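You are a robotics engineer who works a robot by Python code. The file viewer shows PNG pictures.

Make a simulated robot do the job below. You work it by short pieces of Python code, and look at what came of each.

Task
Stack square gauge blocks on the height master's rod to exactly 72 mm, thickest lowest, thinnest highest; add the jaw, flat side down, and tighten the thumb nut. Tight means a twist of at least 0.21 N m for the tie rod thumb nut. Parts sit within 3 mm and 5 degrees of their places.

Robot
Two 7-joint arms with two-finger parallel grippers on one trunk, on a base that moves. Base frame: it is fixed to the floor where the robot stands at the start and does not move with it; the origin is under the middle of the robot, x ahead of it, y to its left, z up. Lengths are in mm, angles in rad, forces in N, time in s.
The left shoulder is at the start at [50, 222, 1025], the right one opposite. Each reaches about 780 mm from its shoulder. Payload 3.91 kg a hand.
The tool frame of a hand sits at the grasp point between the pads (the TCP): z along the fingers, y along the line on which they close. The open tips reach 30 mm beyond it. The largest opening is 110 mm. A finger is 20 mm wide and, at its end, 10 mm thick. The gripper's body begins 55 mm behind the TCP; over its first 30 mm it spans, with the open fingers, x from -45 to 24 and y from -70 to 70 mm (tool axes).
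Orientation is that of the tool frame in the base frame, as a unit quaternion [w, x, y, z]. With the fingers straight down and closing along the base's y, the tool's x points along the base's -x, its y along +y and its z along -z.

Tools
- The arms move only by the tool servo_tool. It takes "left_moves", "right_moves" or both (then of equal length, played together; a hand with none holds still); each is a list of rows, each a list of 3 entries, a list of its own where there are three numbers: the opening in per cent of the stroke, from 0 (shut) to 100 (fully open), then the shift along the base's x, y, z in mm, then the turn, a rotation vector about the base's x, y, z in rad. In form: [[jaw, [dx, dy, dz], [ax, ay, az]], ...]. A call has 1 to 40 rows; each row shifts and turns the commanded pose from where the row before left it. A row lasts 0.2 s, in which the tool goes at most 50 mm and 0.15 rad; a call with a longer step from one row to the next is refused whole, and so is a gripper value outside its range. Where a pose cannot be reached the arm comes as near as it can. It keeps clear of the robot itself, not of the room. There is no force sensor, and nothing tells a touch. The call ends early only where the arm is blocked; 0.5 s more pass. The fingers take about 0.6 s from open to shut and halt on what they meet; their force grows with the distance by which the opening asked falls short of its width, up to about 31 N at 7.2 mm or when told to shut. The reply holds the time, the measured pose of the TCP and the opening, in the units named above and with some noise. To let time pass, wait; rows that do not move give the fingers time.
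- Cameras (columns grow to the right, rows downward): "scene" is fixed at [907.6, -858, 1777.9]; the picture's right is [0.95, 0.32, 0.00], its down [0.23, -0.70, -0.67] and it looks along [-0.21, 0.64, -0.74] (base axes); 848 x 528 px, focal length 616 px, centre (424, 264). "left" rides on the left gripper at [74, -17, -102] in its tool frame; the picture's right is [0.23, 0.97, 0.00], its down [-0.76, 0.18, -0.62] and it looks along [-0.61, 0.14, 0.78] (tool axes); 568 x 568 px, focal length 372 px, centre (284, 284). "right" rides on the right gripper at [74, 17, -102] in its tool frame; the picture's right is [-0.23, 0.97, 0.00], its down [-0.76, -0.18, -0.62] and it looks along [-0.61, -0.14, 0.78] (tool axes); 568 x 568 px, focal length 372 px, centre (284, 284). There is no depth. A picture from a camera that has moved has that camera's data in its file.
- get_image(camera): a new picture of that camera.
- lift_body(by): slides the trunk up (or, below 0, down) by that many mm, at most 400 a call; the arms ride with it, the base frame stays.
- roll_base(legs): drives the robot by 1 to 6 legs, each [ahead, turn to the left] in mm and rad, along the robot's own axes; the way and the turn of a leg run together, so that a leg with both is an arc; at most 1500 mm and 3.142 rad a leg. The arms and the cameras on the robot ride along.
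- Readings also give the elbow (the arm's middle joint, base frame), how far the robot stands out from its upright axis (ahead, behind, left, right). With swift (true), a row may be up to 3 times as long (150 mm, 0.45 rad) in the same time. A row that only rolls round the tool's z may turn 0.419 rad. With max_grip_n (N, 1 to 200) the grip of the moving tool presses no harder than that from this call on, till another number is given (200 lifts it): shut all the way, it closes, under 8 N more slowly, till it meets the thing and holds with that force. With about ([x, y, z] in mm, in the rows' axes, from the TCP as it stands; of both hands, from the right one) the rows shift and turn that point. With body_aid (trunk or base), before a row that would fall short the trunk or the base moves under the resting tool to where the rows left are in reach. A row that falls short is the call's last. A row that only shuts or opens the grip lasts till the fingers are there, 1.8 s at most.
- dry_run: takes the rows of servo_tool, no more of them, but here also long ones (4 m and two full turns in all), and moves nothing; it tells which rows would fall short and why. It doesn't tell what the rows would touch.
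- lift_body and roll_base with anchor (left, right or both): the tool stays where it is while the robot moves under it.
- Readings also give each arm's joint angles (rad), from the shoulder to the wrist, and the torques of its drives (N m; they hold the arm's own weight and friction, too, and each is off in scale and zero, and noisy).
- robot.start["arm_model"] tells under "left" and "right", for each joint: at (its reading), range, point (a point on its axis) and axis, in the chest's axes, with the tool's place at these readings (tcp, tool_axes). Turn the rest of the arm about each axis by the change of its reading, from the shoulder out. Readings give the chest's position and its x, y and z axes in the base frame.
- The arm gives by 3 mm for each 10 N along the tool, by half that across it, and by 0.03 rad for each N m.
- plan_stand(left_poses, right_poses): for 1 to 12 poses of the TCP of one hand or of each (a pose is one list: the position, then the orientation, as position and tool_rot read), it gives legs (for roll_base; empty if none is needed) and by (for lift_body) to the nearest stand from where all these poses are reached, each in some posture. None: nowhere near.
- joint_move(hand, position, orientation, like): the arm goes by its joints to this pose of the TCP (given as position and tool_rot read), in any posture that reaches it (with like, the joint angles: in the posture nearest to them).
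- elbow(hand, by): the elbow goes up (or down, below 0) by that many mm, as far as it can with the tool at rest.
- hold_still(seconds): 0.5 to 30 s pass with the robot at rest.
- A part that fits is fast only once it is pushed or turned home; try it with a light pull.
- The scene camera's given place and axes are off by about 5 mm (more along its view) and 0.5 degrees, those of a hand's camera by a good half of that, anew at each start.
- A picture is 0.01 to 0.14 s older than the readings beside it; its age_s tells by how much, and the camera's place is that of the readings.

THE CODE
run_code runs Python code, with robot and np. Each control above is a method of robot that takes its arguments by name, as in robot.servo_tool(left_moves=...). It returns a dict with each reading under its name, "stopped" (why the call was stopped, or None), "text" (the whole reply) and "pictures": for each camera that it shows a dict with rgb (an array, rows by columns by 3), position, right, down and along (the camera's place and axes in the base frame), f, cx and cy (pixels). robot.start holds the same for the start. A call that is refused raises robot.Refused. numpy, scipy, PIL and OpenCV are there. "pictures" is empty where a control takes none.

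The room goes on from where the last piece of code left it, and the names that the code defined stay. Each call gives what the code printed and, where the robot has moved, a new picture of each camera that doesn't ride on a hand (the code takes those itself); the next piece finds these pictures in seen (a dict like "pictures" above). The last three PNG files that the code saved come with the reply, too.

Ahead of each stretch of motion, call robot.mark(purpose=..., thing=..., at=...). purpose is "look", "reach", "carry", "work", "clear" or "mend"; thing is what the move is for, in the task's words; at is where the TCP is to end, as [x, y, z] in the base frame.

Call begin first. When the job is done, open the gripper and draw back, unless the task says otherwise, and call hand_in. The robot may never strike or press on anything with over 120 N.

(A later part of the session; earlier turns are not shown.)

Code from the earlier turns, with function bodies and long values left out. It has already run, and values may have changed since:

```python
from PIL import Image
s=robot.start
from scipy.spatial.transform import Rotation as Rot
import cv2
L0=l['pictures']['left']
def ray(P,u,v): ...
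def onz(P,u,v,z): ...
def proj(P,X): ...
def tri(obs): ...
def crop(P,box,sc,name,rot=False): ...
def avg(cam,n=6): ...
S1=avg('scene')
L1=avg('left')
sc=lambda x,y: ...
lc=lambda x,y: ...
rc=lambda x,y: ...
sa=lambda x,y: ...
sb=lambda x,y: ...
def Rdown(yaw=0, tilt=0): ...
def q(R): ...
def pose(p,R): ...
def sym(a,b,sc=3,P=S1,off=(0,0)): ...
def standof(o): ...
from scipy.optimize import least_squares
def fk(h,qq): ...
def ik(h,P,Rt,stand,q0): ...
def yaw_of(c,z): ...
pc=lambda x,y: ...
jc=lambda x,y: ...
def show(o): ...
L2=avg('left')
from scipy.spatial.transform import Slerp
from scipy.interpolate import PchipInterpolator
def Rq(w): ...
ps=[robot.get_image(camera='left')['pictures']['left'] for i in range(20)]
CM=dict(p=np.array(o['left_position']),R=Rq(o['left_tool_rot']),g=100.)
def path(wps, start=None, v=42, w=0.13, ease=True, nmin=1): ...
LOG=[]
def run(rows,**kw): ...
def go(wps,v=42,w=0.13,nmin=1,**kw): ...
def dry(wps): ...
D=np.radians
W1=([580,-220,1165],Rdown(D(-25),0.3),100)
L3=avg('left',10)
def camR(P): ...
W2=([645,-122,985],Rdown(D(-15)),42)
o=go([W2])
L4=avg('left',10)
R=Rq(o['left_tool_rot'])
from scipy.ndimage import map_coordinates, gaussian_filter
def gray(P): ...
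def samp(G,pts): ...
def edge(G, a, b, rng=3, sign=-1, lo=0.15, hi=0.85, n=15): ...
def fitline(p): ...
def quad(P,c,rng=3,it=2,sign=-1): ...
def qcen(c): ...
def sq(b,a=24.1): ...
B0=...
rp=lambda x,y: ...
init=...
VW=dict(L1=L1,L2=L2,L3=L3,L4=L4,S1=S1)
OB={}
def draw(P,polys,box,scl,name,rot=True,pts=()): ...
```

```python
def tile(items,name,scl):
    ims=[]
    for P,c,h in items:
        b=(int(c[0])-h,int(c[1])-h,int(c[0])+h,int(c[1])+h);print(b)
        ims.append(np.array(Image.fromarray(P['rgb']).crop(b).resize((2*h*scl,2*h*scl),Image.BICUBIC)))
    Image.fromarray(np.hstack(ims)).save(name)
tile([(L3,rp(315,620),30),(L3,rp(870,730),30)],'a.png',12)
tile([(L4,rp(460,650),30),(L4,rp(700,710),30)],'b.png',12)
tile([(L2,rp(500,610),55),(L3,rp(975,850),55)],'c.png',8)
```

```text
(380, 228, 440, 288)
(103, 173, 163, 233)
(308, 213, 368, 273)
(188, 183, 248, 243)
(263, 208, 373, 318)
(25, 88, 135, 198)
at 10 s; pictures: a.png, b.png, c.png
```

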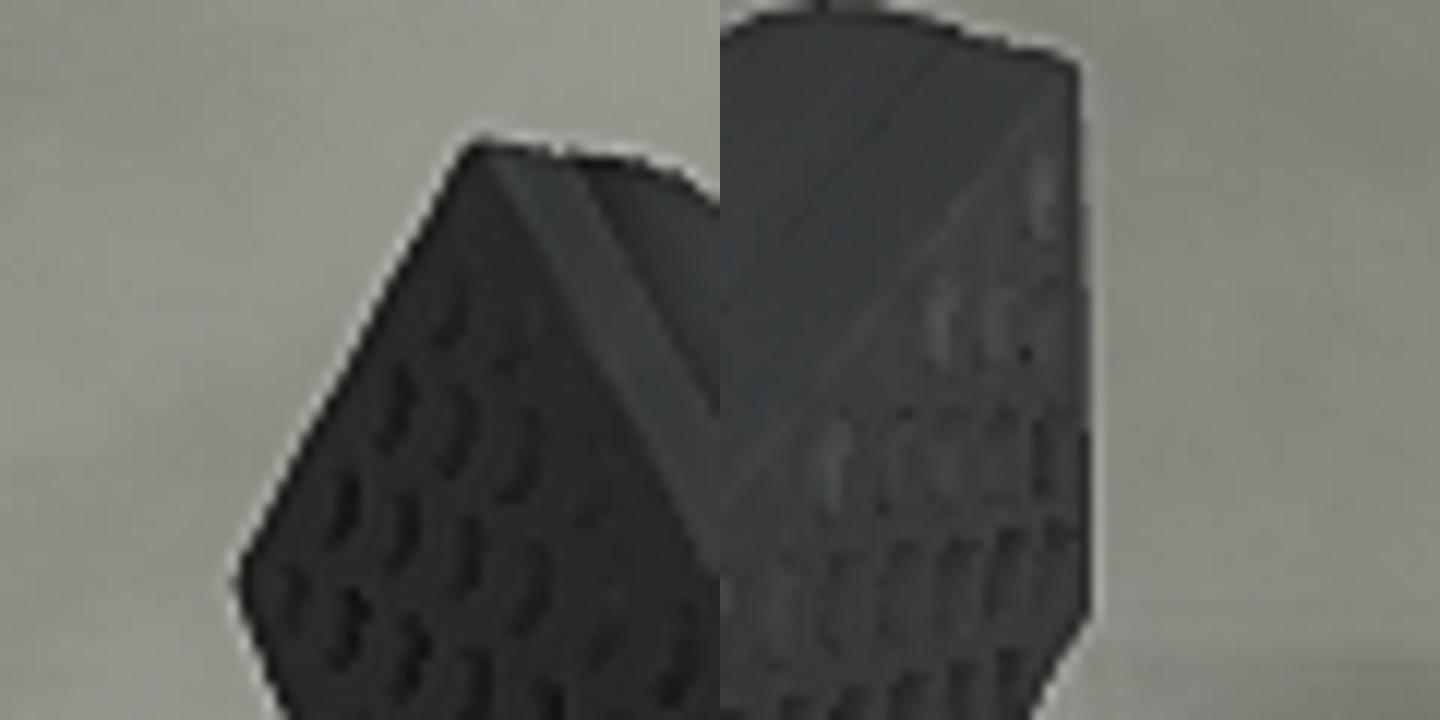

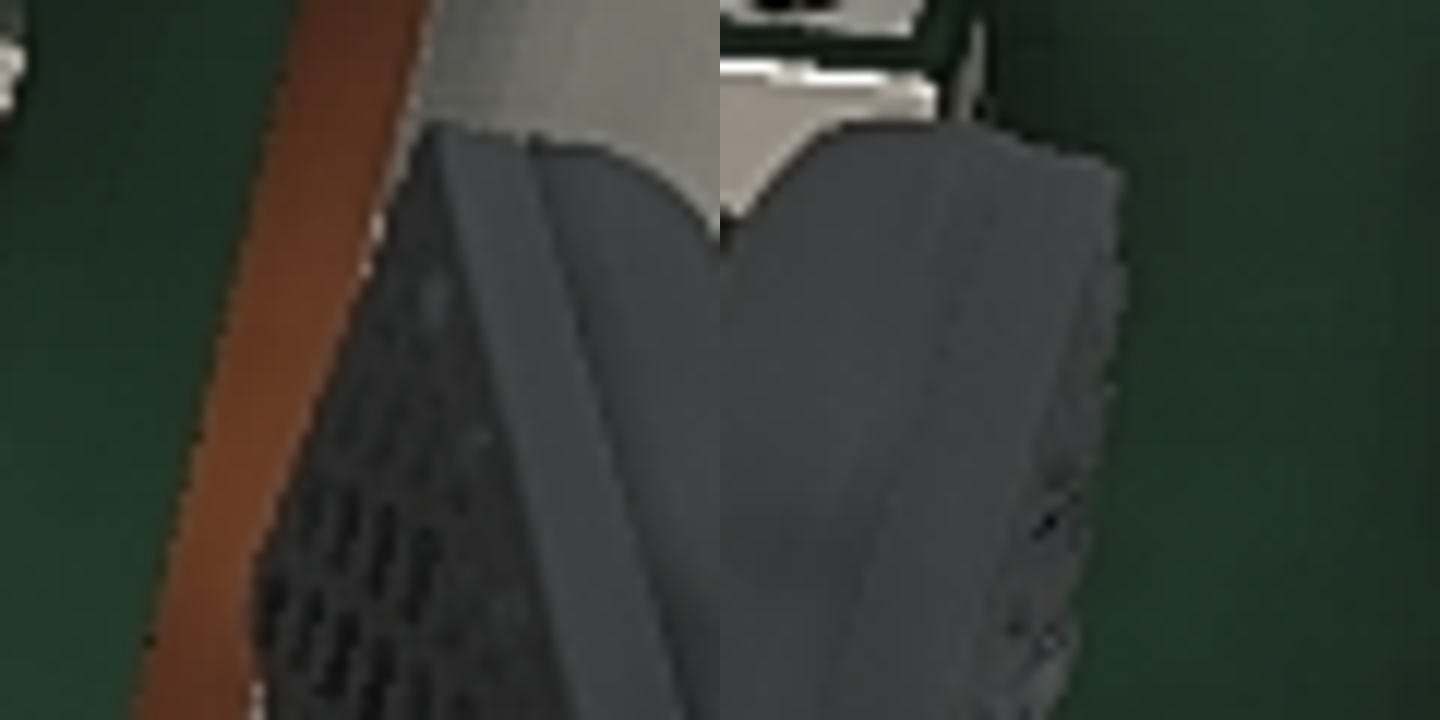

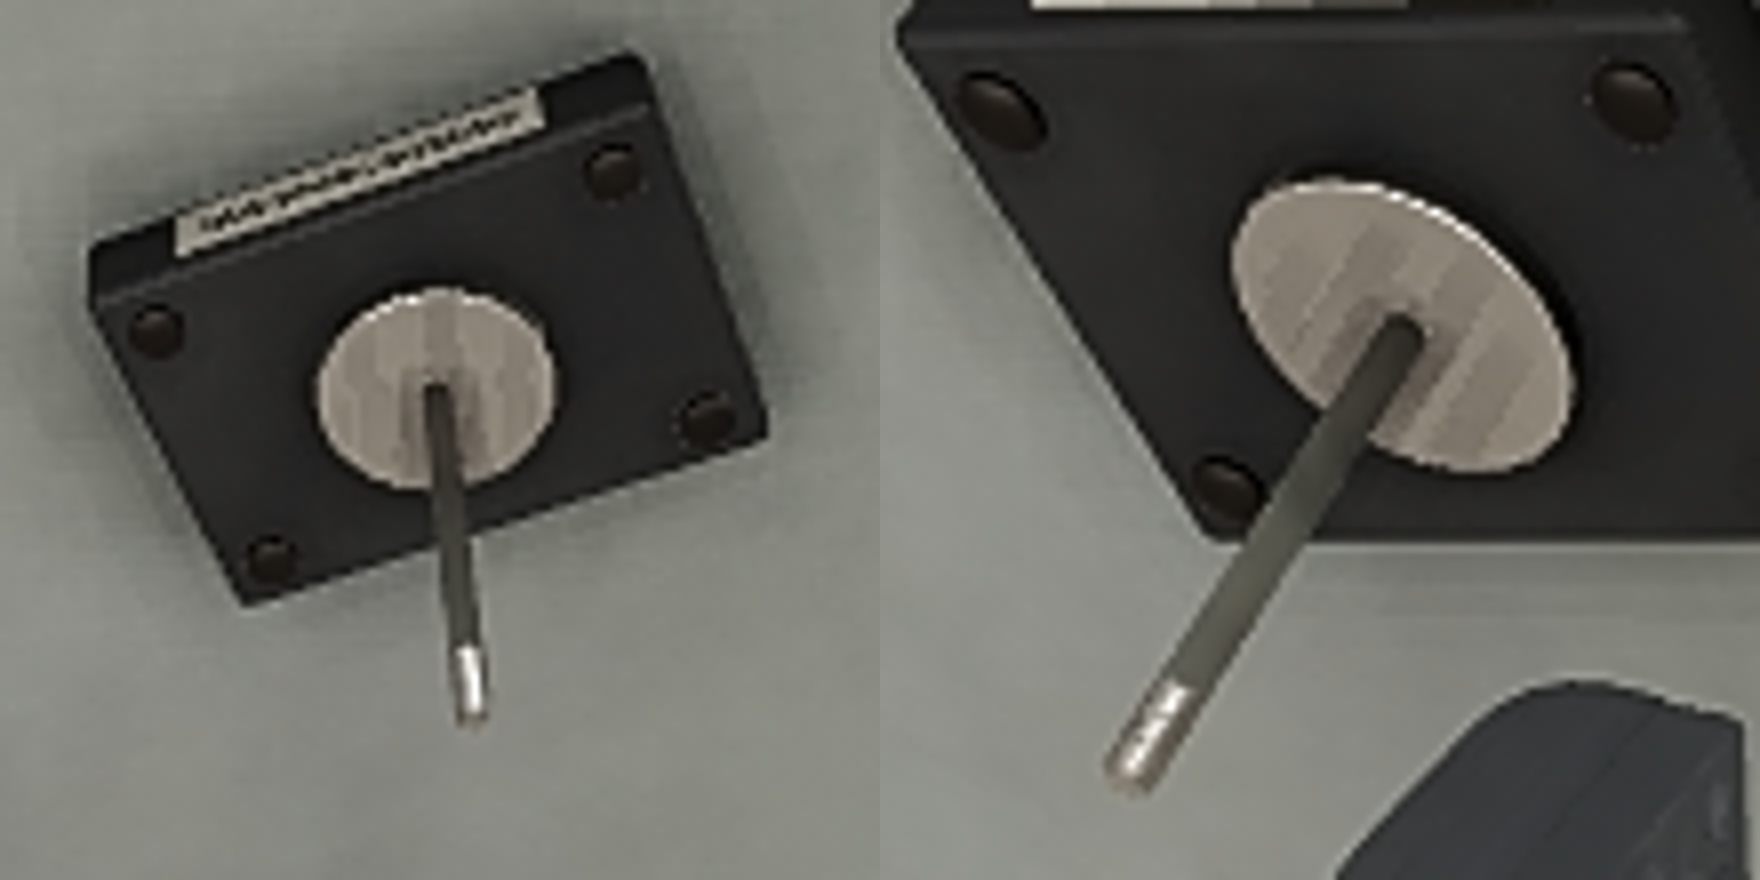

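```python
MP0=np.array([73.6,-17.2,-101.9]);MR0=Rot.from_matrix(np.array([[0.227,0.9739,0],[-0.7614,0.1775,-0.6235],[-0.6072,0.1415,0.7818]]).T).as_matrix()
def corr(P,dp,dr,wp=np.zeros(3),wr=np.zeros(3)):
    # dp,dr: mount error in camera axes; wp,wr: error of the view's pose in base axes
    R=camR(P);Q=dict(P);Q['position']=P['position']+R@dp+wp
    R=Rot.from_rotvec(wr).as_matrix()@Rot.from_matrix(R).as_matrix()@Rot.from_rotvec(dr).as_matrix()
    Q['right'],Q['down'],Q['along']=R.T;return Q
TOOLCAM=dict(position=MP0,right=MR0[:,0],down=MR0[:,1],along=MR0[:,2],f=372.5,cx=284.,cy=284.)
def circ(c,r,n=48): 
    a=np.linspace(0,2*np.pi,n,endpoint=False);return np.array(c)+r*np.c_[np.cos(a),np.sin(a),0*a]
def ring(P,c,r,rng=3,sign=-1,shift=(0,0),n=48,keep=None):
    G=gray(P);pts=proj(P,circ(c,r,n))+shift;out=[];ss=np.arange(-rng,rng+.01,.1);cen=pts.mean(0)
    for i in range(n):
        if keep is not None and not keep(pts[i]): continue
        t=pts[(i+1)%n]-pts[i-1];t/=np.linalg.norm(t);nn=np.array([t[1],-t[0]]);nn*=np.sign(nn@(pts[i]-cen))
        g=np.gradient(gaussian_filter(samp(G,pts[i]+ss[:,None]*nn),4));g=g*sign if sign else np.abs(g)
        j=np.argmax(g)
        if g[j]<1.0: continue
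        m=(g>.5*g[j])&(np.abs(ss-ss[j])<1.5);out.append(pts[i]+nn*(ss[m]*g[m]).sum()/g[m].sum())
    return np.array(out)
def ringres(P,pts,c,r):
    d=np.array(P['along'])+np.outer((pts[:,0]-P['cx'])/P['f'],P['right'])+np.outer((pts[:,1]-P['cy'])/P['f'],P['down'])
    k=(c[2]-P['position'][2])/d[:,2];X=P['position']+d*k[:,None]
    return (np.linalg.norm(X[:,:2]-c[:2],axis=1)-r)*P['f']/k
c2=lambda x,y:np.array([263+x/8,208+y/8]);c3=lambda x,y:np.array([25+(x-880)/8,88+y/8])
dc=dict(L2=c2(437,388),L3=c3(1403,327),S1=np.array(pc(520,518)[1:]))
tip=dict(L2=c2(472,720),L3=c3(1130,782),S1=np.array(pc(457,160)[1:]))
Xd,e=tri([(VW[k],*dc[k]) for k in dc]);print(Xd,e);print(tri([(VW[k],*tip[k]) for k in dc]))
RG={k:ring(VW[k],Xd,22.5,2.5,shift=dc[k]-proj(VW[k],Xd)) for k in dc}
FO=[((1,1,110),(380+470/12,228+138/12)),((-1,1,110),(380+230/12,228+582/12)),((1,-1,110),(103+(1081-720)/12,173+60/12)),((-1,-1,110),(103+(1092-720)/12,173+618/12)),
    ((1,1,46),(308+425/12,213+120/12)),((1,-1,46),(188+(1125-720)/12,183+170/12)),((-1,1,46),(308+250/12,213+590/12))]
HH=dict(A=40,B=18,C=14,D=11,E=23,F=30)
def bundle(usef=True,sp=.5,sr=.001):
    lv=[v for v in VW if v[0]=='L']
    x0=np.r_[np.zeros(12),866,24.1,[B0[k][j] for k in HH for j in(0,1,3)],Xd,22.5,972,10,30,np.zeros(6*len(lv))]
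    def un(x):
        cam={v:corr(VW[v],x[:3],x[3:6],x[39+6*i:42+6*i],x[42+6*i:45+6*i]) for i,v in enumerate(lv)};cam['S1']=corr(S1,x[6:9],x[9:12])
        return cam,{k:[x[14+3*i],x[15+3*i],x[12]+HH[k],x[16+3*i]] for i,k in enumerate(HH)}
    def f(x):
        cam,B=un(x);r=[x[:3]/3,x[3:6]/.005,x[6:9]/6,x[9:12]/.009,(x[39:].reshape(-1,6)/np.r_[[sp]*3,[sr]*3]).ravel(),[(x[38]-30)/.5,(x[37]-10)/1]]
        for (v,k),c in OB.items(): r.append((proj(cam[v],sq(B[k],x[13]))-c).ravel()/.3)
        for v in RG: r.append(ringres(cam[v],RG[v],x[32:35],x[35])/.6)
        for v in tip: r.append((proj(cam[v],[x[32],x[33],x[36]])-tip[v])/.6)
        if usef:
            C=corr(TOOLCAM,x[:3],x[3:6])
            for (sx,sy,w),uv in FO: r.append((proj(C,[sx*x[37],sy*w/2,x[38]])-uv)/.7)
        return np.concatenate(r)
    o=least_squares(f,x0,loss='soft_l1',x_scale='jac');x=o.x;sd=np.sqrt(np.diag(np.linalg.inv(o.jac.T@o.jac)))
    print('cost',o.cost,len(o.fun));print('mount tool',(MR0@x[:3]).round(2),x[3:6].round(4),sd[:6].round(4),'scene',x[6:12].round(3))
    print('z0,a',x[12:14].round(2),sd[12:14].round(2),'disc',x[32:37].round(2),sd[32:37].round(2),'finger',x[37:39].round(2));print(x[39:].reshape(-1,6).round(4))
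    cam,B=un(x)
    for k in B: print(k,np.round(B[k][:3],1),round(np.degrees(B[k][3]),1))
    if usef: print((o.fun[-2*len(FO):]*.7).round(1))
    return x,cam,B
x,cam,B=bundle(False);x,cam,B=bundle(True)
```

```text
[ 664.9339289  -476.82580588  881.94645997] [array([ 0.2, -0.5]), array([-0.3,  0.6]), array([-0. ,  0.2])]
(array([ 665.21512667, -476.95832108,  975.21053486]), [array([ 1. , -0.7]), array([-1.2,  0.6]), array([-0.1,  0.6])])
cost 28.930032354521398 375
mount tool [0.23 1.99 3.91] [ 0.0006 -0.0029 -0.003 ] [1.8618e+00 1.9924e+00 2.2001e+00 1.9000e-03 1.7000e-03 2.2000e-03] scene [ 1.413e+00  2.314e+00 -2.403e+00 -1.000e-03  2.000e-03  5.000e-03]
z0,a [860.62  24.07] [2.74 0.09] disc [ 666.58 -477.78  877.67   22.05  970.62] [2.1  2.25 2.82 0.1  2.77] finger [10. 30.]
[[ 1.575e-01  1.033e-01  1.216e-01  1.000e-04 -4.000e-04  2.000e-04]
 [ 7.750e-02  3.840e-02  6.210e-02  1.000e-04 -1.000e-04  1.000e-04]
 [ 1.692e-01 -3.759e-01 -4.550e-02 -0.000e+00 -2.000e-04 -1.000e-03]
 [-6.809e-01  1.911e-01 -1.411e-01 -1.000e-04  7.000e-04  5.000e-04]]
A [ 676.  -121.7  900.6] -15.4
B [ 669.7 -180.6  878.6] -8.2
C [ 728.7 -156.   874.6] -35.8
D [ 737.  -205.2  871.6] 42.4
E [ 647.5 -262.6  883.6] 0.0
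F [ 698.8 -250.4  890.6] -28.8
cost 32.453918256558865 389
mount tool [-0.26  2.75  5.36] [ 0.0007 -0.0026 -0.0032] [0.2736 0.4228 0.5354 0.0018 0.0015 0.0014] scene [ 2.195e+00  2.992e+00 -1.919e+00 -2.000e-03  2.000e-03  4.000e-03]
z0,a [858.87  24.1 ] [1.01 0.08] disc [ 667.71 -477.46  875.94   22.07  968.99] [0.99 0.77 1.11 0.09 1.18] finger [ 9.52 29.94]
[[ 2.176e-01  3.260e-02  2.008e-01 -1.000e-04 -7.000e-04  1.000e-04]
 [ 6.460e-02  6.140e-02  1.082e-01  2.000e-04 -1.000e-04  1.000e-04]
 [ 3.050e-02 -2.694e-01 -1.132e-01  1.000e-04 -0.000e+00 -1.000e-03]
 [-4.051e-01  1.694e-01 -1.912e-01 -1.000e-04  7.000e-04  5.000e-04]]
A [ 677.  -121.1  898.9] -15.4
B [ 670.8 -180.   876.9] -8.2
C [ 729.8 -155.3  872.9] -35.8
D [ 738.1 -204.6  869.9] 42.4
E [ 648.6 -262.1  881.9] 0.1
F [ 700.  -249.9  888.9] -28.8
[ 0.3 -0.2  0.3  0.1 -0.   0.1 -0.  -0.3 -0.9 -0.1  1.3  0.2 -1.2  0.2]
at 10 s; pictures: none, as the robot has not moved
```

```python
DP,DR=x[:3].copy(),x[3:6].copy();SC=cam['S1'];TC=corr(TOOLCAM,DP,DR);XB=x.copy()
def tcp_of(P):
    R=Rot.from_matrix(camR(P)@MR0.T);return P['position']-R.apply(MP0),R
def look(n=8,name='a.png',box=(0,0,568,400),scl=2):
    P=avg('left',n);p,R=tcp_of(P);print('camTCP',p.round(2),'vs cmd',(p-CM['p']).round(2),(R*CM['R'].inv()).as_rotvec().round(4))
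    Q=corr(P,DP,DR);Q['raw']=P;Q['tcp']=p;Q['R']=R;Q['cmd']=(CM['p'].copy(),CM['R'])
    if name: crop(Q,box,scl,name,True)
    return Q
p,R=tcp_of(L4);print((p-CM['p']).round(2),(R*CM['R'].inv()).as_rotvec().round(4))
RA=Rdown(D(-15.4))
go([([675,-121.1,945],RA,38),([677.3,-121.1,909],RA,38)],v=30)
G1=look()
```

```text
[-0.43  0.11  0.83] [-0.0008 -0.0004 -0.0023]
t 11.6 stop None pos [676.7, -120.1, 909.1] err [-0.6  1.   0.1] [-0.002  0.002 -0.   ] w 41.9 q [2.079, 1.499, -2.368, 2.178, 1.433, -1.312, 1.197] elb [629.2, 152.7, 1175.6] tq [5.84, -3.26, 5.2, 1.0, 0.01, 0.04, 0.08]
camTCP [ 677.71 -119.62  909.35] vs cmd [0.41 1.48 0.35] [-0.0004  0.002  -0.0015]
at 12 s; pictures: scene, a.png
```

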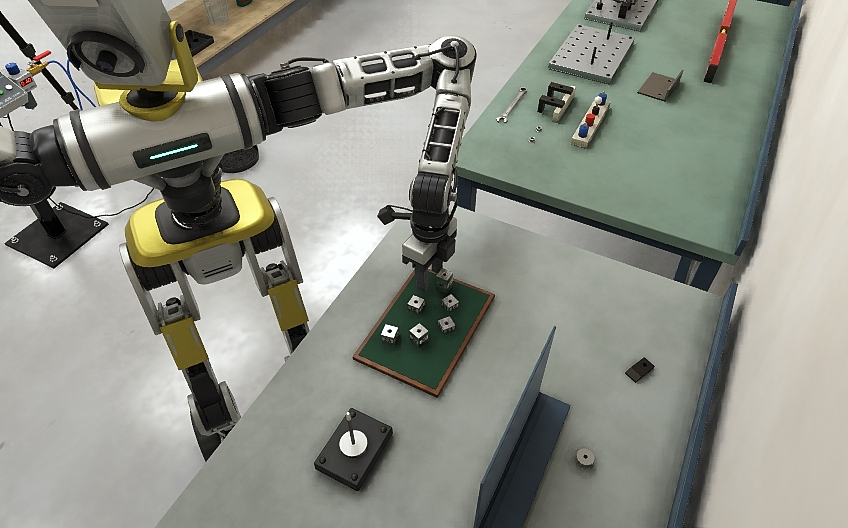

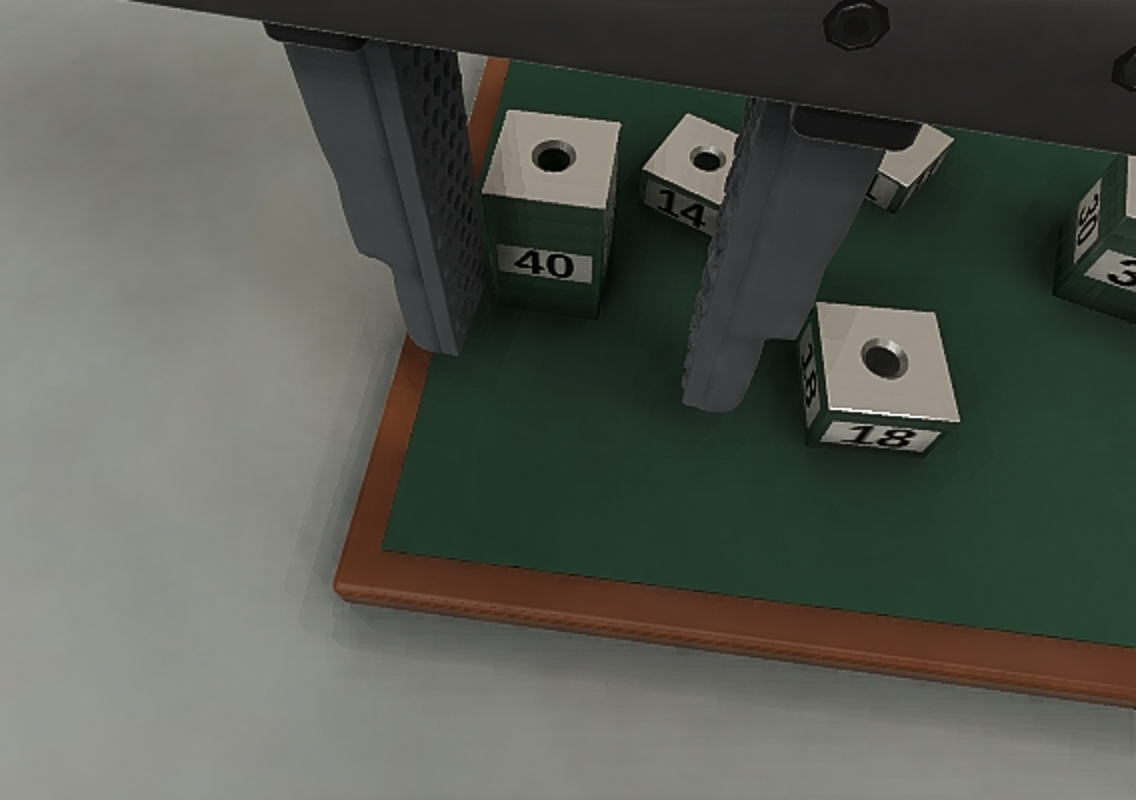

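```python
S2=corr(avg('scene'),XB[6:9],XB[9:12])
draw(S2,[proj(S2,sq(B[k])) for k in B],(370,225,490,355),9,'a.png',False)
draw(G1,[proj(G1,sq(B[k])) for k in B],(0,130,400,400),3,'b.png')
rp4=lambda x,y:np.array([568-x/2,400-y/2])
c=quad(G1,[rp4(508,110),rp4(621,122),rp4(605,207),rp4(483,194)])
def fitsq(P,c,b0,z=None):
    best=None
    for flip in(1,-1):
      for k in range(4):
        cc=np.roll(c[::flip],k,0);e=np.abs(proj(P,sq(b0))-qcen(proj(P,sq(b0)))-(cc-qcen(cc))).sum()
        if best is None or e<best[0]: best=(e,cc)
    cc=best[1]
    o=least_squares(lambda b:(proj(P,sq([b[0],b[1],b[2] if z is None else z,b[3]]))-cc).ravel(),b0)
    b=o.x.copy()
    if z is not None:b[2]=z
    return b,np.abs(o.fun).max()
for z in(None,898.9):
    b,e=fitsq(G1,c,B['A'],z);print(b[:3].round(2),np.degrees(b[3]).round(1),e.round(2))
print(LOG[-1]['text'])
print(np.round([r[1] for r in path([([675,-121.1,945],RA,38),([677.3,-121.1,909],RA,38)],start=dict(p=np.array([645,-122,985.]),R=RA,g=42),v=30)],1))
```

```text
[ 708.3  -115.81  898.16] -11.8 0.14
[ 707.6 -115.8  898.9] -11.8 0.35
clock: 11.6
left_position: [676.7, -120.1, 909.1]
left_tool_rot: [-0.001, 0.134, 0.991, -0.001]
left_width: 41.9
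left_joint angles: [2.079, 1.499, -2.368, 2.178, 1.433, -1.312, 1.197]
left_joint torques: [5.84, -3.26, 5.2, 1.0, 0.01, 0.04, 0.08]
left_elbow: [629.2, 152.7, 1175.6]
right_position: [181.1, -614.4, 1341.7]
right_tool_rot: [-0.001, 0.383, 0.924, 0.0]
right_width: 110.1
right_joint angles: [-0.038, 2.374, 0.597, 1.459, -0.724, 2.021, -2.773]
right_joint torques: [6.94, 8.43, 3.82, -2.81, 0.02, -0.08, 0.01]
right_elbow: [-44.4, -496.2, 1393.7]
left joints allow a turn about the tool's z of: [4.189, -1.745]
trunk travel left (down, up): [-417.0, 65.0]
robot x, y, heading: [204.9, -150.0, -0.787]
stands out: [364.0, 293.0, 582.0, 492.0]
chest position: [201.6, -148.9, 1170.6]
chest axes: [[0.7063, -0.7079, 0.0001], [0.7079, 0.7063, 0.0], [-0.0001, 0.0001, 1.0]]
[[ 13.4   0.4 -11.5]
 [ 15.6   0.5 -23.6]
 [  3.    0.  -27.3]
 [  0.3   0.  -13.6]]
at 12 s; pictures: a.png, b.png
```

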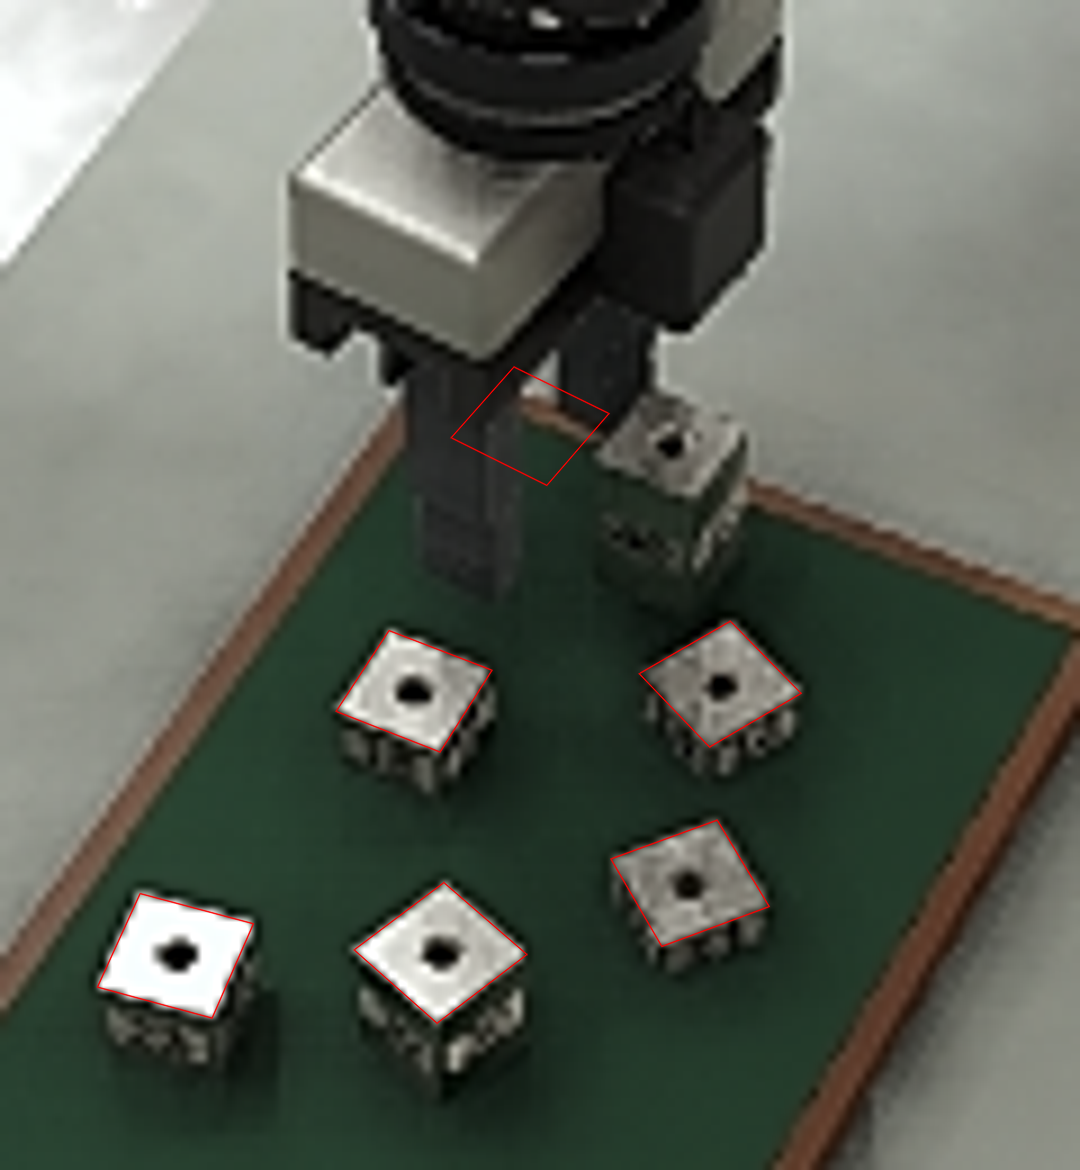

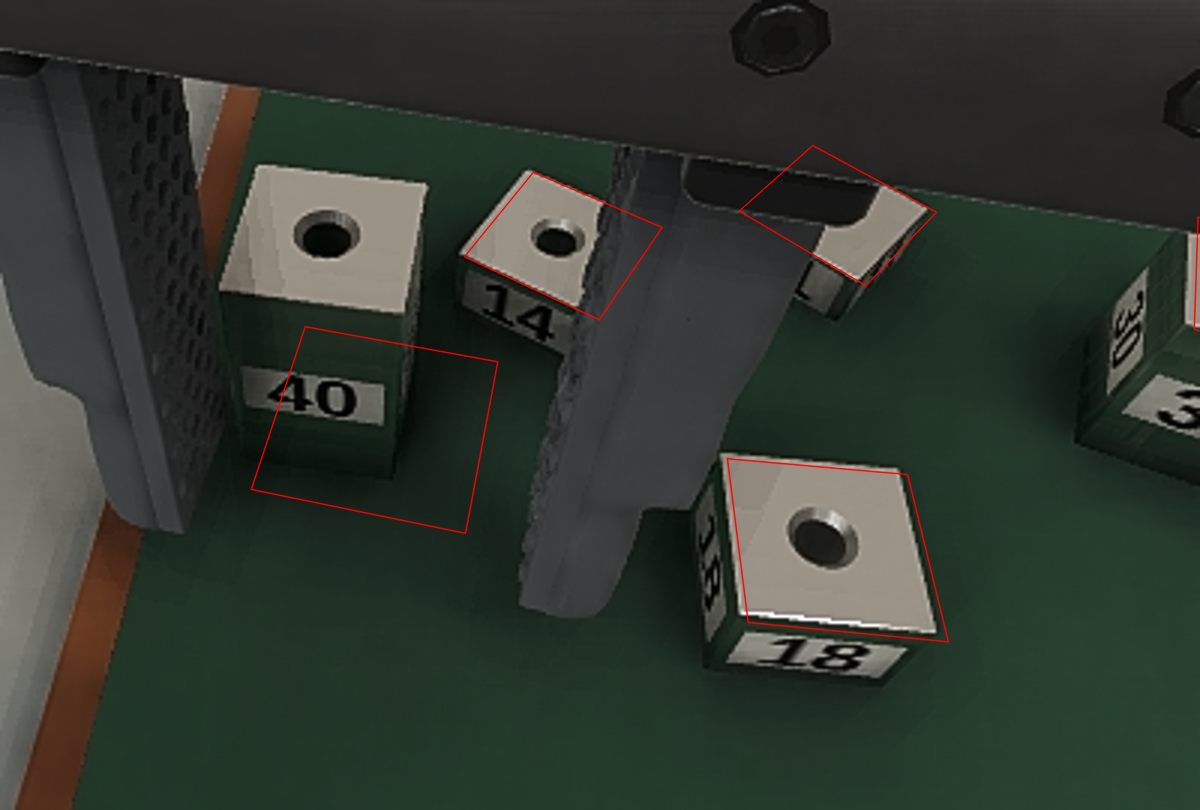

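```python
def viewcmd(Q):
    # camera placed by the commanded pose of the tool
    p,R=Q['cmd'];V=dict(Q);V['position']=p+R.apply(TC['position'])
    for k in('right','down','along'): V[k]=R.apply(TC[k])
    return V
V=viewcmd(G1);b,e=fitsq(V,c,B['A']);print(b)
RA=Rdown(b[3]);fw=np.array([np.cos(b[3]),np.sin(b[3]),0])
tg=np.array([b[0],b[1],909.])
robot.mark(purpose='mend',thing='40 mm gauge block',at=tg.round().tolist())
go([(tg-fw*27,RA,42),(tg,RA,40)],v=14)
G2=look()
V=viewcmd(G2);c=quad(V,proj(V,sq(b)),4);b2,e=fitsq(V,c,b);print(b2,e,b2[:3]-CM['p'])
```

```text
[ 7.07835439e+02 -1.17240863e+02  8.97945586e+02 -2.03998466e-01]
t 13.4 stop None pos [706.0, -116.4, 909.6] err [-1.8  0.8  0.6] [-0.002  0.    -0.   ] w 45.2 q [2.075, 1.494, -2.342, 2.075, 1.475, -1.318, 1.162] elb [631.0, 153.7, 1171.1] tq [6.49, -3.42, 5.73, 0.77, 0.03, -0.01, 0.07]
camTCP [ 706.53 -116.66  909.36] vs cmd [-1.3   0.58  0.36] [-0.0004  0.0032  0.0006]
[ 7.08872763e+02 -1.17466518e+02  8.97713672e+02 -2.08720894e-01] 0.28408419498046555 [  1.03732406  -0.22565485 -11.28632825]
at 13 s; pictures: scene, a.png
```

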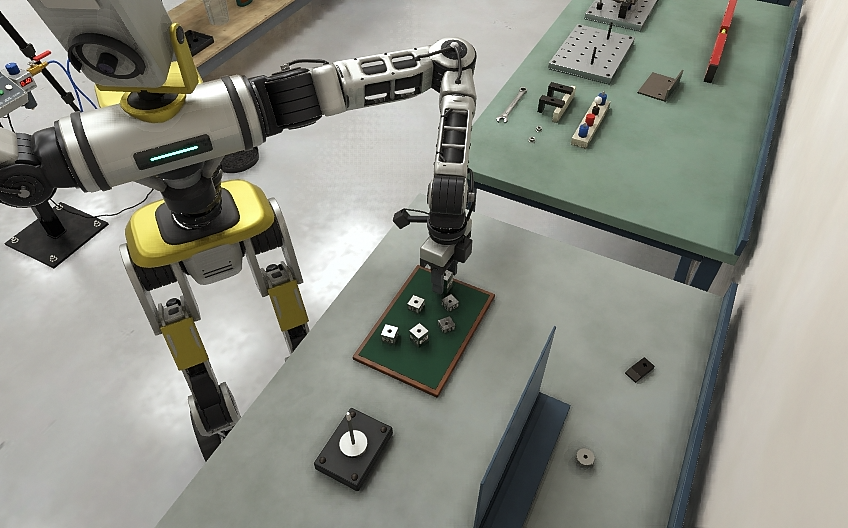

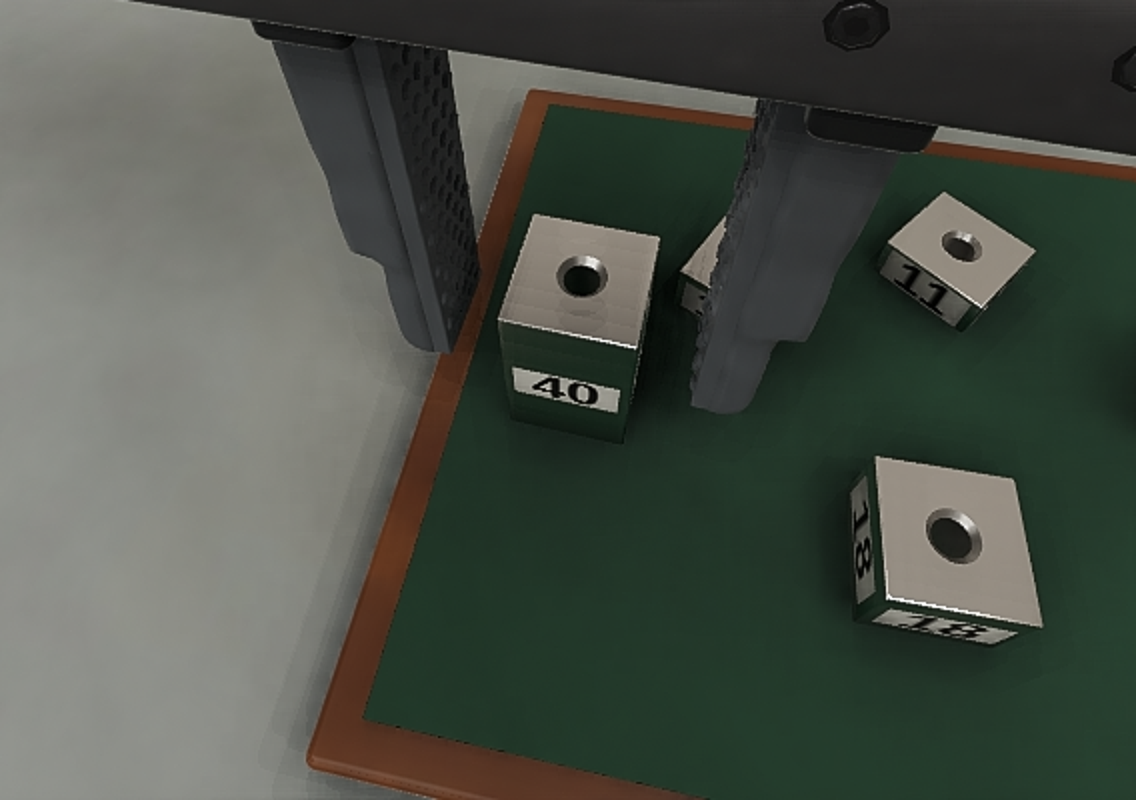

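```python
Z3=[0,0,0]
robot.mark(purpose='reach',thing='40 mm gauge block',at=CM['p'].round().tolist())
o=run([[0,Z3,Z3]])
def inhand(Q,b0):
    # block top in a frame at the TCP with the base's axes for a tool at yaw 0, straight down
    V=dict(Q);R=Rdown(0);V['position']=R.apply(TC['position'])
    for k in('right','down','along'): V[k]=R.apply(TC[k])
    return V
G3=look(name=None)
V=inhand(G3,None);hb=np.array([1,0,-11.3,0]);c=quad(V,proj(V,sq(hb)),4);hb,e=fitsq(V,c,hb);print('in hand',hb.round(3),e)
if 20<o['left_width']<25 and abs(hb[0])<3:
    ROD=np.array([667.7,-477.5,969.]);RP=Rdown(D(-8.7))
    robot.mark(purpose='carry',thing='40 mm gauge block',at=[668,-477,927])
    p0=CM['p'].copy()
    go([(p0+[0,-3,45],RA,0),([690,-230,1020],RA,0),([670,-420,1058],RP,0),([667.3,-477.5,1056],RP,0)])
    H1=look()
```

```text
t 14.2 stop None pos [706.0, -116.5, 909.7] err [-1.8  0.7  0.7] [-0.002  0.    -0.   ] w 23.7 q [2.075, 1.494, -2.342, 2.075, 1.475, -1.318, 1.162] elb [631.0, 153.7, 1171.1] tq [6.35, -3.81, 5.53, 0.45, 0.06, 0.02, 0.04]
camTCP [ 706.56 -116.78  909.38] vs cmd [-1.28  0.46  0.38] [-0.0005  0.0029  0.0006]
in hand [ 1.8990e+00  5.2800e-01 -1.2759e+01  7.0000e-03] 1.03495710618202
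t 17.8 stop None pos [667.1, -475.9, 1055.8] err [-0.2  1.6 -0.2] [-0.002 -0.004  0.004] w 23.7 q [1.874, 0.246, -1.899, 1.031, 1.948, -1.511, 1.363] elb [632.1, -191.6, 1253.7] tq [17.25, 1.15, 5.25, -1.85, 0.07, 0.03, 0.04]
camTCP [ 666.44 -477.65 1055.59] vs cmd [-0.86 -0.15 -0.41] [-0.0006 -0.004   0.0032]
at 18 s; pictures: scene, a.png
```

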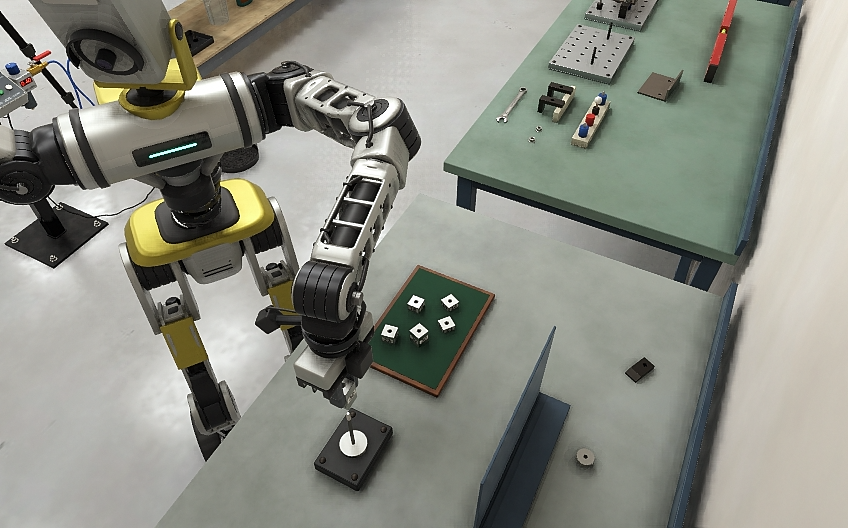

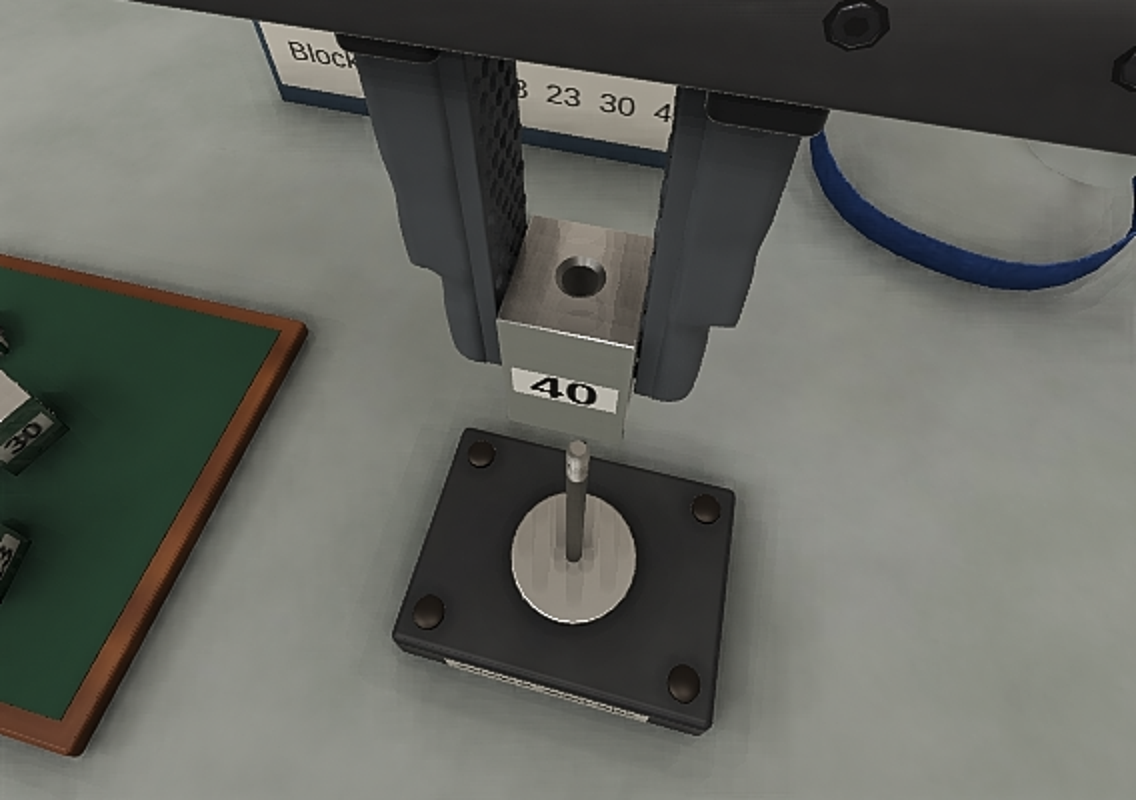

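```python
def strip(items,box,scl,name):
    ims=[]
    for P,polys,pts in items:
        draw(P,polys,box,scl,'_t.png',True,pts);ims.append(np.array(Image.open('_t.png')))
    import os;os.remove('_t.png')
    Image.fromarray(np.hstack(ims)).save(name)
V2=inhand(G2,None);c=quad(V2,proj(V2,sq([1,0,-11.3,0])),4);hb2,e=fitsq(V2,c,np.array([1,0,-11.3,0]));print(hb2,e)
def blockpolys(V,b,h): 
    t=sq(b);return [proj(V,t),proj(V,np.array([t[1],t[2],t[2]-[0,0,h],t[1]-[0,0,h]]))]
for Q in(G2,G3,H1):
    V=inhand(Q,None);pts=ring(V,hb2[:3],4.6,3,sign=1)
    oo=least_squares(lambda x:ringres(V,pts,np.r_[x[:2],hb2[2]],x[2]),[1,0,4.6],loss='soft_l1',f_scale=.3);print(oo.x.round(2),np.abs(oo.fun).mean().round(2))
strip([(Q,[],[]) for Q in(G2,G3,H1)],(230,150,330,310),5,'a.png')
crop(H1,(235,80,325,190),10,'b.png',True)
```

```text
[ 1.06836585e+00 -8.74985953e-03 -1.12927509e+01 -4.70483303e-03] 0.30185374496812756
[ 1.29 -0.01  4.5 ] 0.2
[1.18 0.24 4.5 ] 0.15
[1.14 0.23 4.51] 0.11
at 18 s; pictures: a.png, b.png
```

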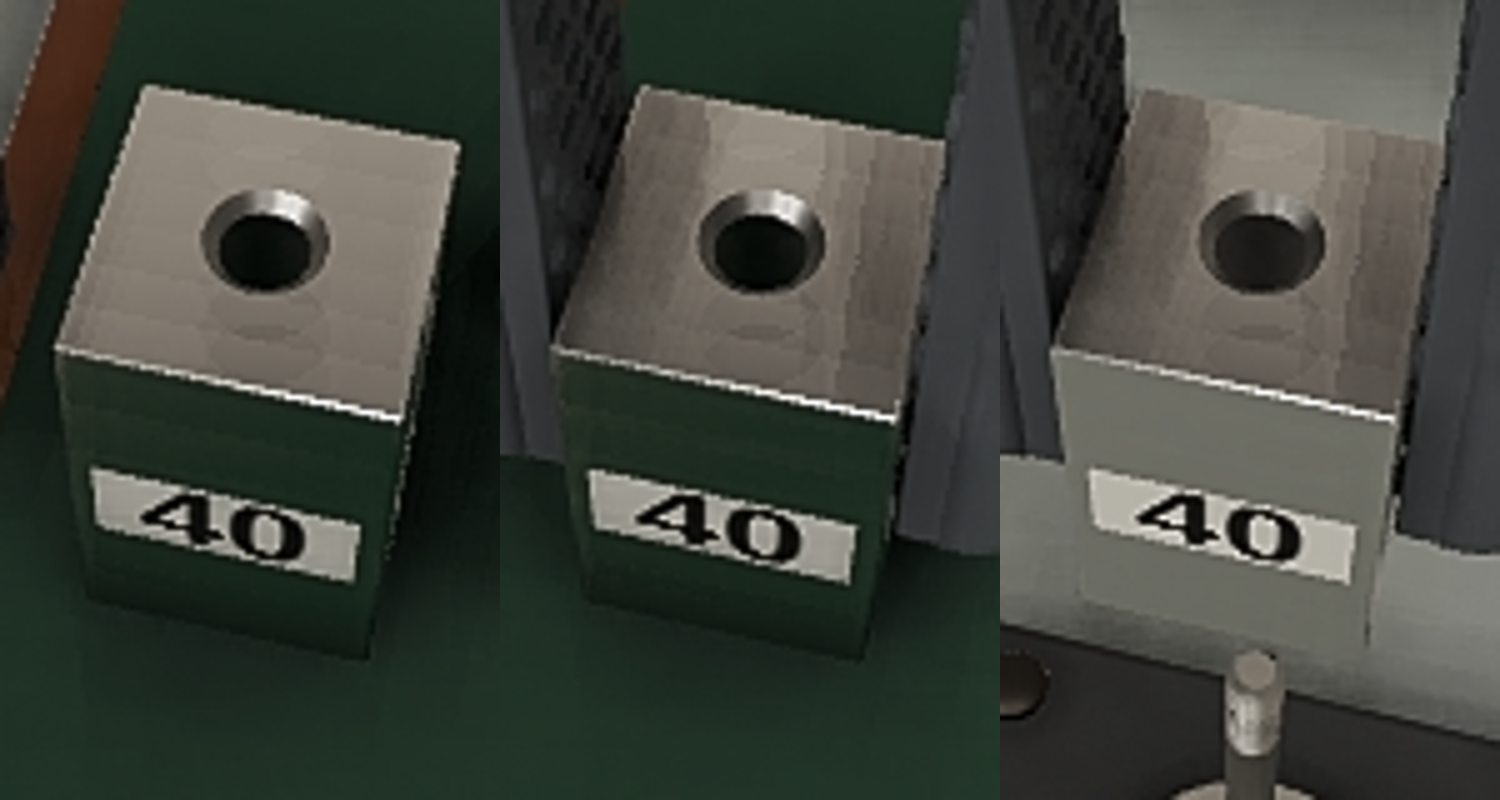

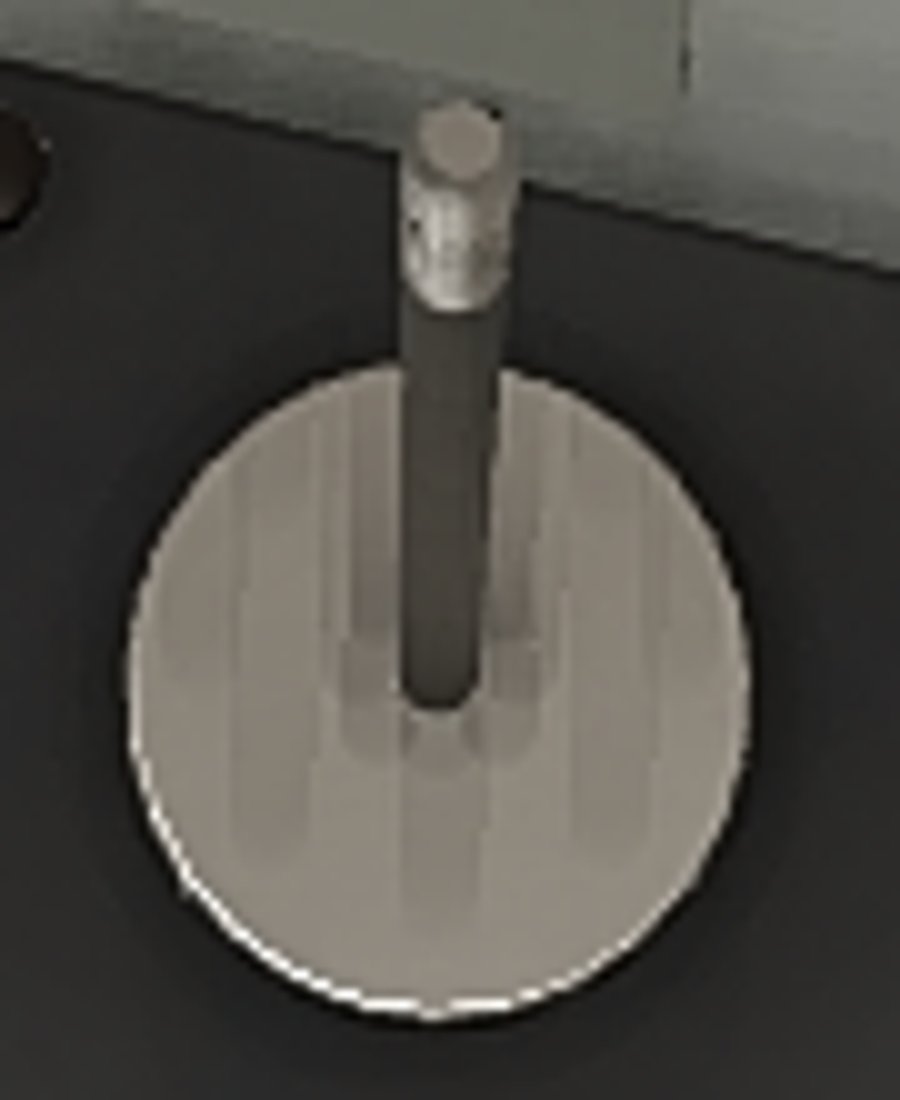

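```python
def viewmix(Q,o=None):
    # commanded position, measured orientation (mean of the two readings)
    o=o or LOG[-1];p=Q['cmd'][0];R=Rot.concatenate([Q['R'],Rq(o['left_tool_rot'])]).mean();V=dict(Q);V['position']=p+R.apply(TC['position'])
    for k in('right','down','along'): V[k]=R.apply(TC[k])
    V['Rm']=R;return V
def disc(V,c0,rod=True):
    ax=proj(V,[c0,np.array(c0)+[0,0,93]])
    def keep(p):
        d=ax[1]-ax[0];d/=np.linalg.norm(d);q=p-ax[0];return not(q@d>0 and abs(q[0]*d[1]-q[1]*d[0])<9)
    pts=ring(V,c0,22.07,4,keep=keep,n=72)
    a=least_squares(lambda x:ringres(V,pts,x,22.07),c0,loss='soft_l1',f_scale=.3)
    b=least_squares(lambda x:ringres(V,pts,np.r_[x[:2],c0[2]],x[2]),[c0[0],c0[1],22],loss='soft_l1',f_scale=.3)
    return a.x.round(2),b.x.round(2),np.abs(a.fun).mean().round(2)
V=viewmix(H1);print(disc(V,np.array([667.7,-477.5,875.9])))
for z in(968,969,970): print(onz(V,279.1,175.8,z).round(2))
rp4=lambda x,y:np.array([568-x/2,400-y/2])
print(yaw_of([(V,*rp4(*a)) for a in[(481,454),(706,509),(684,683),(428,611)]],872),np.mean([onz(V,*rp4(*a),872) for a in[(481,454),(706,509),(684,683),(428,611)]],0))
def hole(V,hb,h): return V['cmd'][0]+(V['Rm']*Rdown(0).inv()).apply(np.array(hb[:3])-[0,0,h])
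hb=np.array([1.05,.23,-11.2]);print('hole bottom',hole(V,hb,40).round(2))
VW['LH1']=H1['raw'];RG['LH1']=ring(V,np.array([667.7,-477.5,875.9]),22.07,4,keep=lambda p:not(abs(p[0]-280)<9 and p[1]>125));tip['LH1']=np.array([279.1,175.8])
VW['LG1']=G1['raw'];VW['LG2']=G2['raw']
for v,Q,ks in(('LG1',G1,'B'),('LG2',G2,'BD')):
    for k in ks: OB[v,k]=quad(Q,proj(Q,sq(B[k])),5)
x,cam,B=bundle(True,.6,.0012)
```

```text
(array([ 668.49, -478.18,  874.37]), array([ 668.07, -478.2 ,   21.95]), np.float64(0.1))
[ 668.81 -478.16  968.  ]
[ 668.4  -478.18  969.  ]
[ 667.98 -478.19  970.  ]
(np.float64(-9.2), array([87.7, 57.5, 88.2, 57.4])) [ 667.96792319 -478.08523888  872.        ]
hole bottom [ 668.57 -477.5  1004.8 ]
cost 38.28410069728381 476
mount tool [-0.25  2.81  5.43] [ 0.0005 -0.0032 -0.0022] [0.2582 0.3831 0.5465 0.0014 0.0013 0.0013] scene [ 1.522e+00  3.286e+00 -3.617e+00 -2.000e-03  3.000e-03  5.000e-03]
z0,a [857.92  24.12] [0.81 0.06] disc [ 668.01 -478.11  874.92   22.07  968.4 ] [0.65 0.52 0.92 0.07 0.97] finger [ 9.52 29.96]
[[ 2.269e-01  2.271e-01  1.800e-01  2.000e-04 -7.000e-04  5.000e-04]
 [-3.180e-02 -4.970e-02  4.310e-02  2.000e-04  1.000e-04 -0.000e+00]
 [ 1.311e-01 -4.363e-01 -3.305e-01  2.000e-04 -0.000e+00 -9.000e-04]
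 [ 2.240e-02  1.746e-01 -6.577e-01  0.000e+00  6.000e-04  8.000e-04]
 [ 2.905e-01  6.760e-02  2.490e-01  0.000e+00 -6.000e-04  0.000e+00]
 [-7.667e-01 -4.981e-01  5.450e-02 -2.000e-04  3.000e-04 -3.000e-04]
 [-1.518e-01  4.780e-01  2.485e-01 -1.000e-04  1.000e-04 -4.000e-04]]
A [ 677.8 -121.1  897.9] -15.4
B [ 671.4 -180.2  875.9] -8.5
C [ 730.6 -155.4  871.9] -35.8
D [ 739.  -204.8  868.9] 42.3
E [ 649.1 -262.4  880.9] -0.0
F [ 700.6 -250.2  887.9] -28.8
[ 0.4 -0.3  0.4 -0.1 -0.1  0.2 -0.  -0.1 -0.9 -0.2  1.2  0.2 -1.1  0.2]
at 18 s; pictures: none, as the robot has not moved
```

```python
RP=Rdown(D(-9.0))
xy=np.array([667.3,-478.15])
r1=path([([*xy,1024],RP,0)],v=22)
r2=[[0,[0,0,-3.],Z3]]*2+[[0,[0,0,-4.],Z3]]*2
o=run(r1+r2)
H2=look()
def hole_in_hand(Q,hb):
    V=inhand(Q,None);pts=ring(V,hb[:3],4.5,3,sign=1)
    oo=least_squares(lambda x:ringres(V,pts,np.r_[x[:2],hb[2]],x[2]),[hb[0],hb[1],4.5],loss='soft_l1',f_scale=.3);return oo.x.round(2),np.abs(oo.fun).mean().round(2)
print(hole_in_hand(H2,hb))
V=viewmix(H2);print(disc(V,np.array([668.2,-478.2,875.2])),hole(V,hb,40).round(2))
```

```text
t 20.2 stop None pos [667.3, -476.5, 1010.6] err [0.  1.6 0.6] [-0.    -0.002  0.001] w 23.7 q [1.794, 0.257, -1.909, 1.063, 1.895, -1.436, 1.379] elb [637.4, -191.2, 1231.5] tq [15.6, -0.83, 5.75, -0.38, 1.01, -0.4, 0.01]
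camTCP [ 667.12 -477.86 1011.19] vs cmd [-0.18  0.29  1.19] [-0.0036 -0.0015  0.0017]
(array([1.07, 0.22, 4.5 ]), np.float64(0.11))
(array([ 668.48, -478.41,  874.28]), array([ 668.18, -478.42,   21.98]), np.float64(0.12)) [ 668.46 -478.18  958.8 ]
at 20 s; pictures: scene, a.png
```

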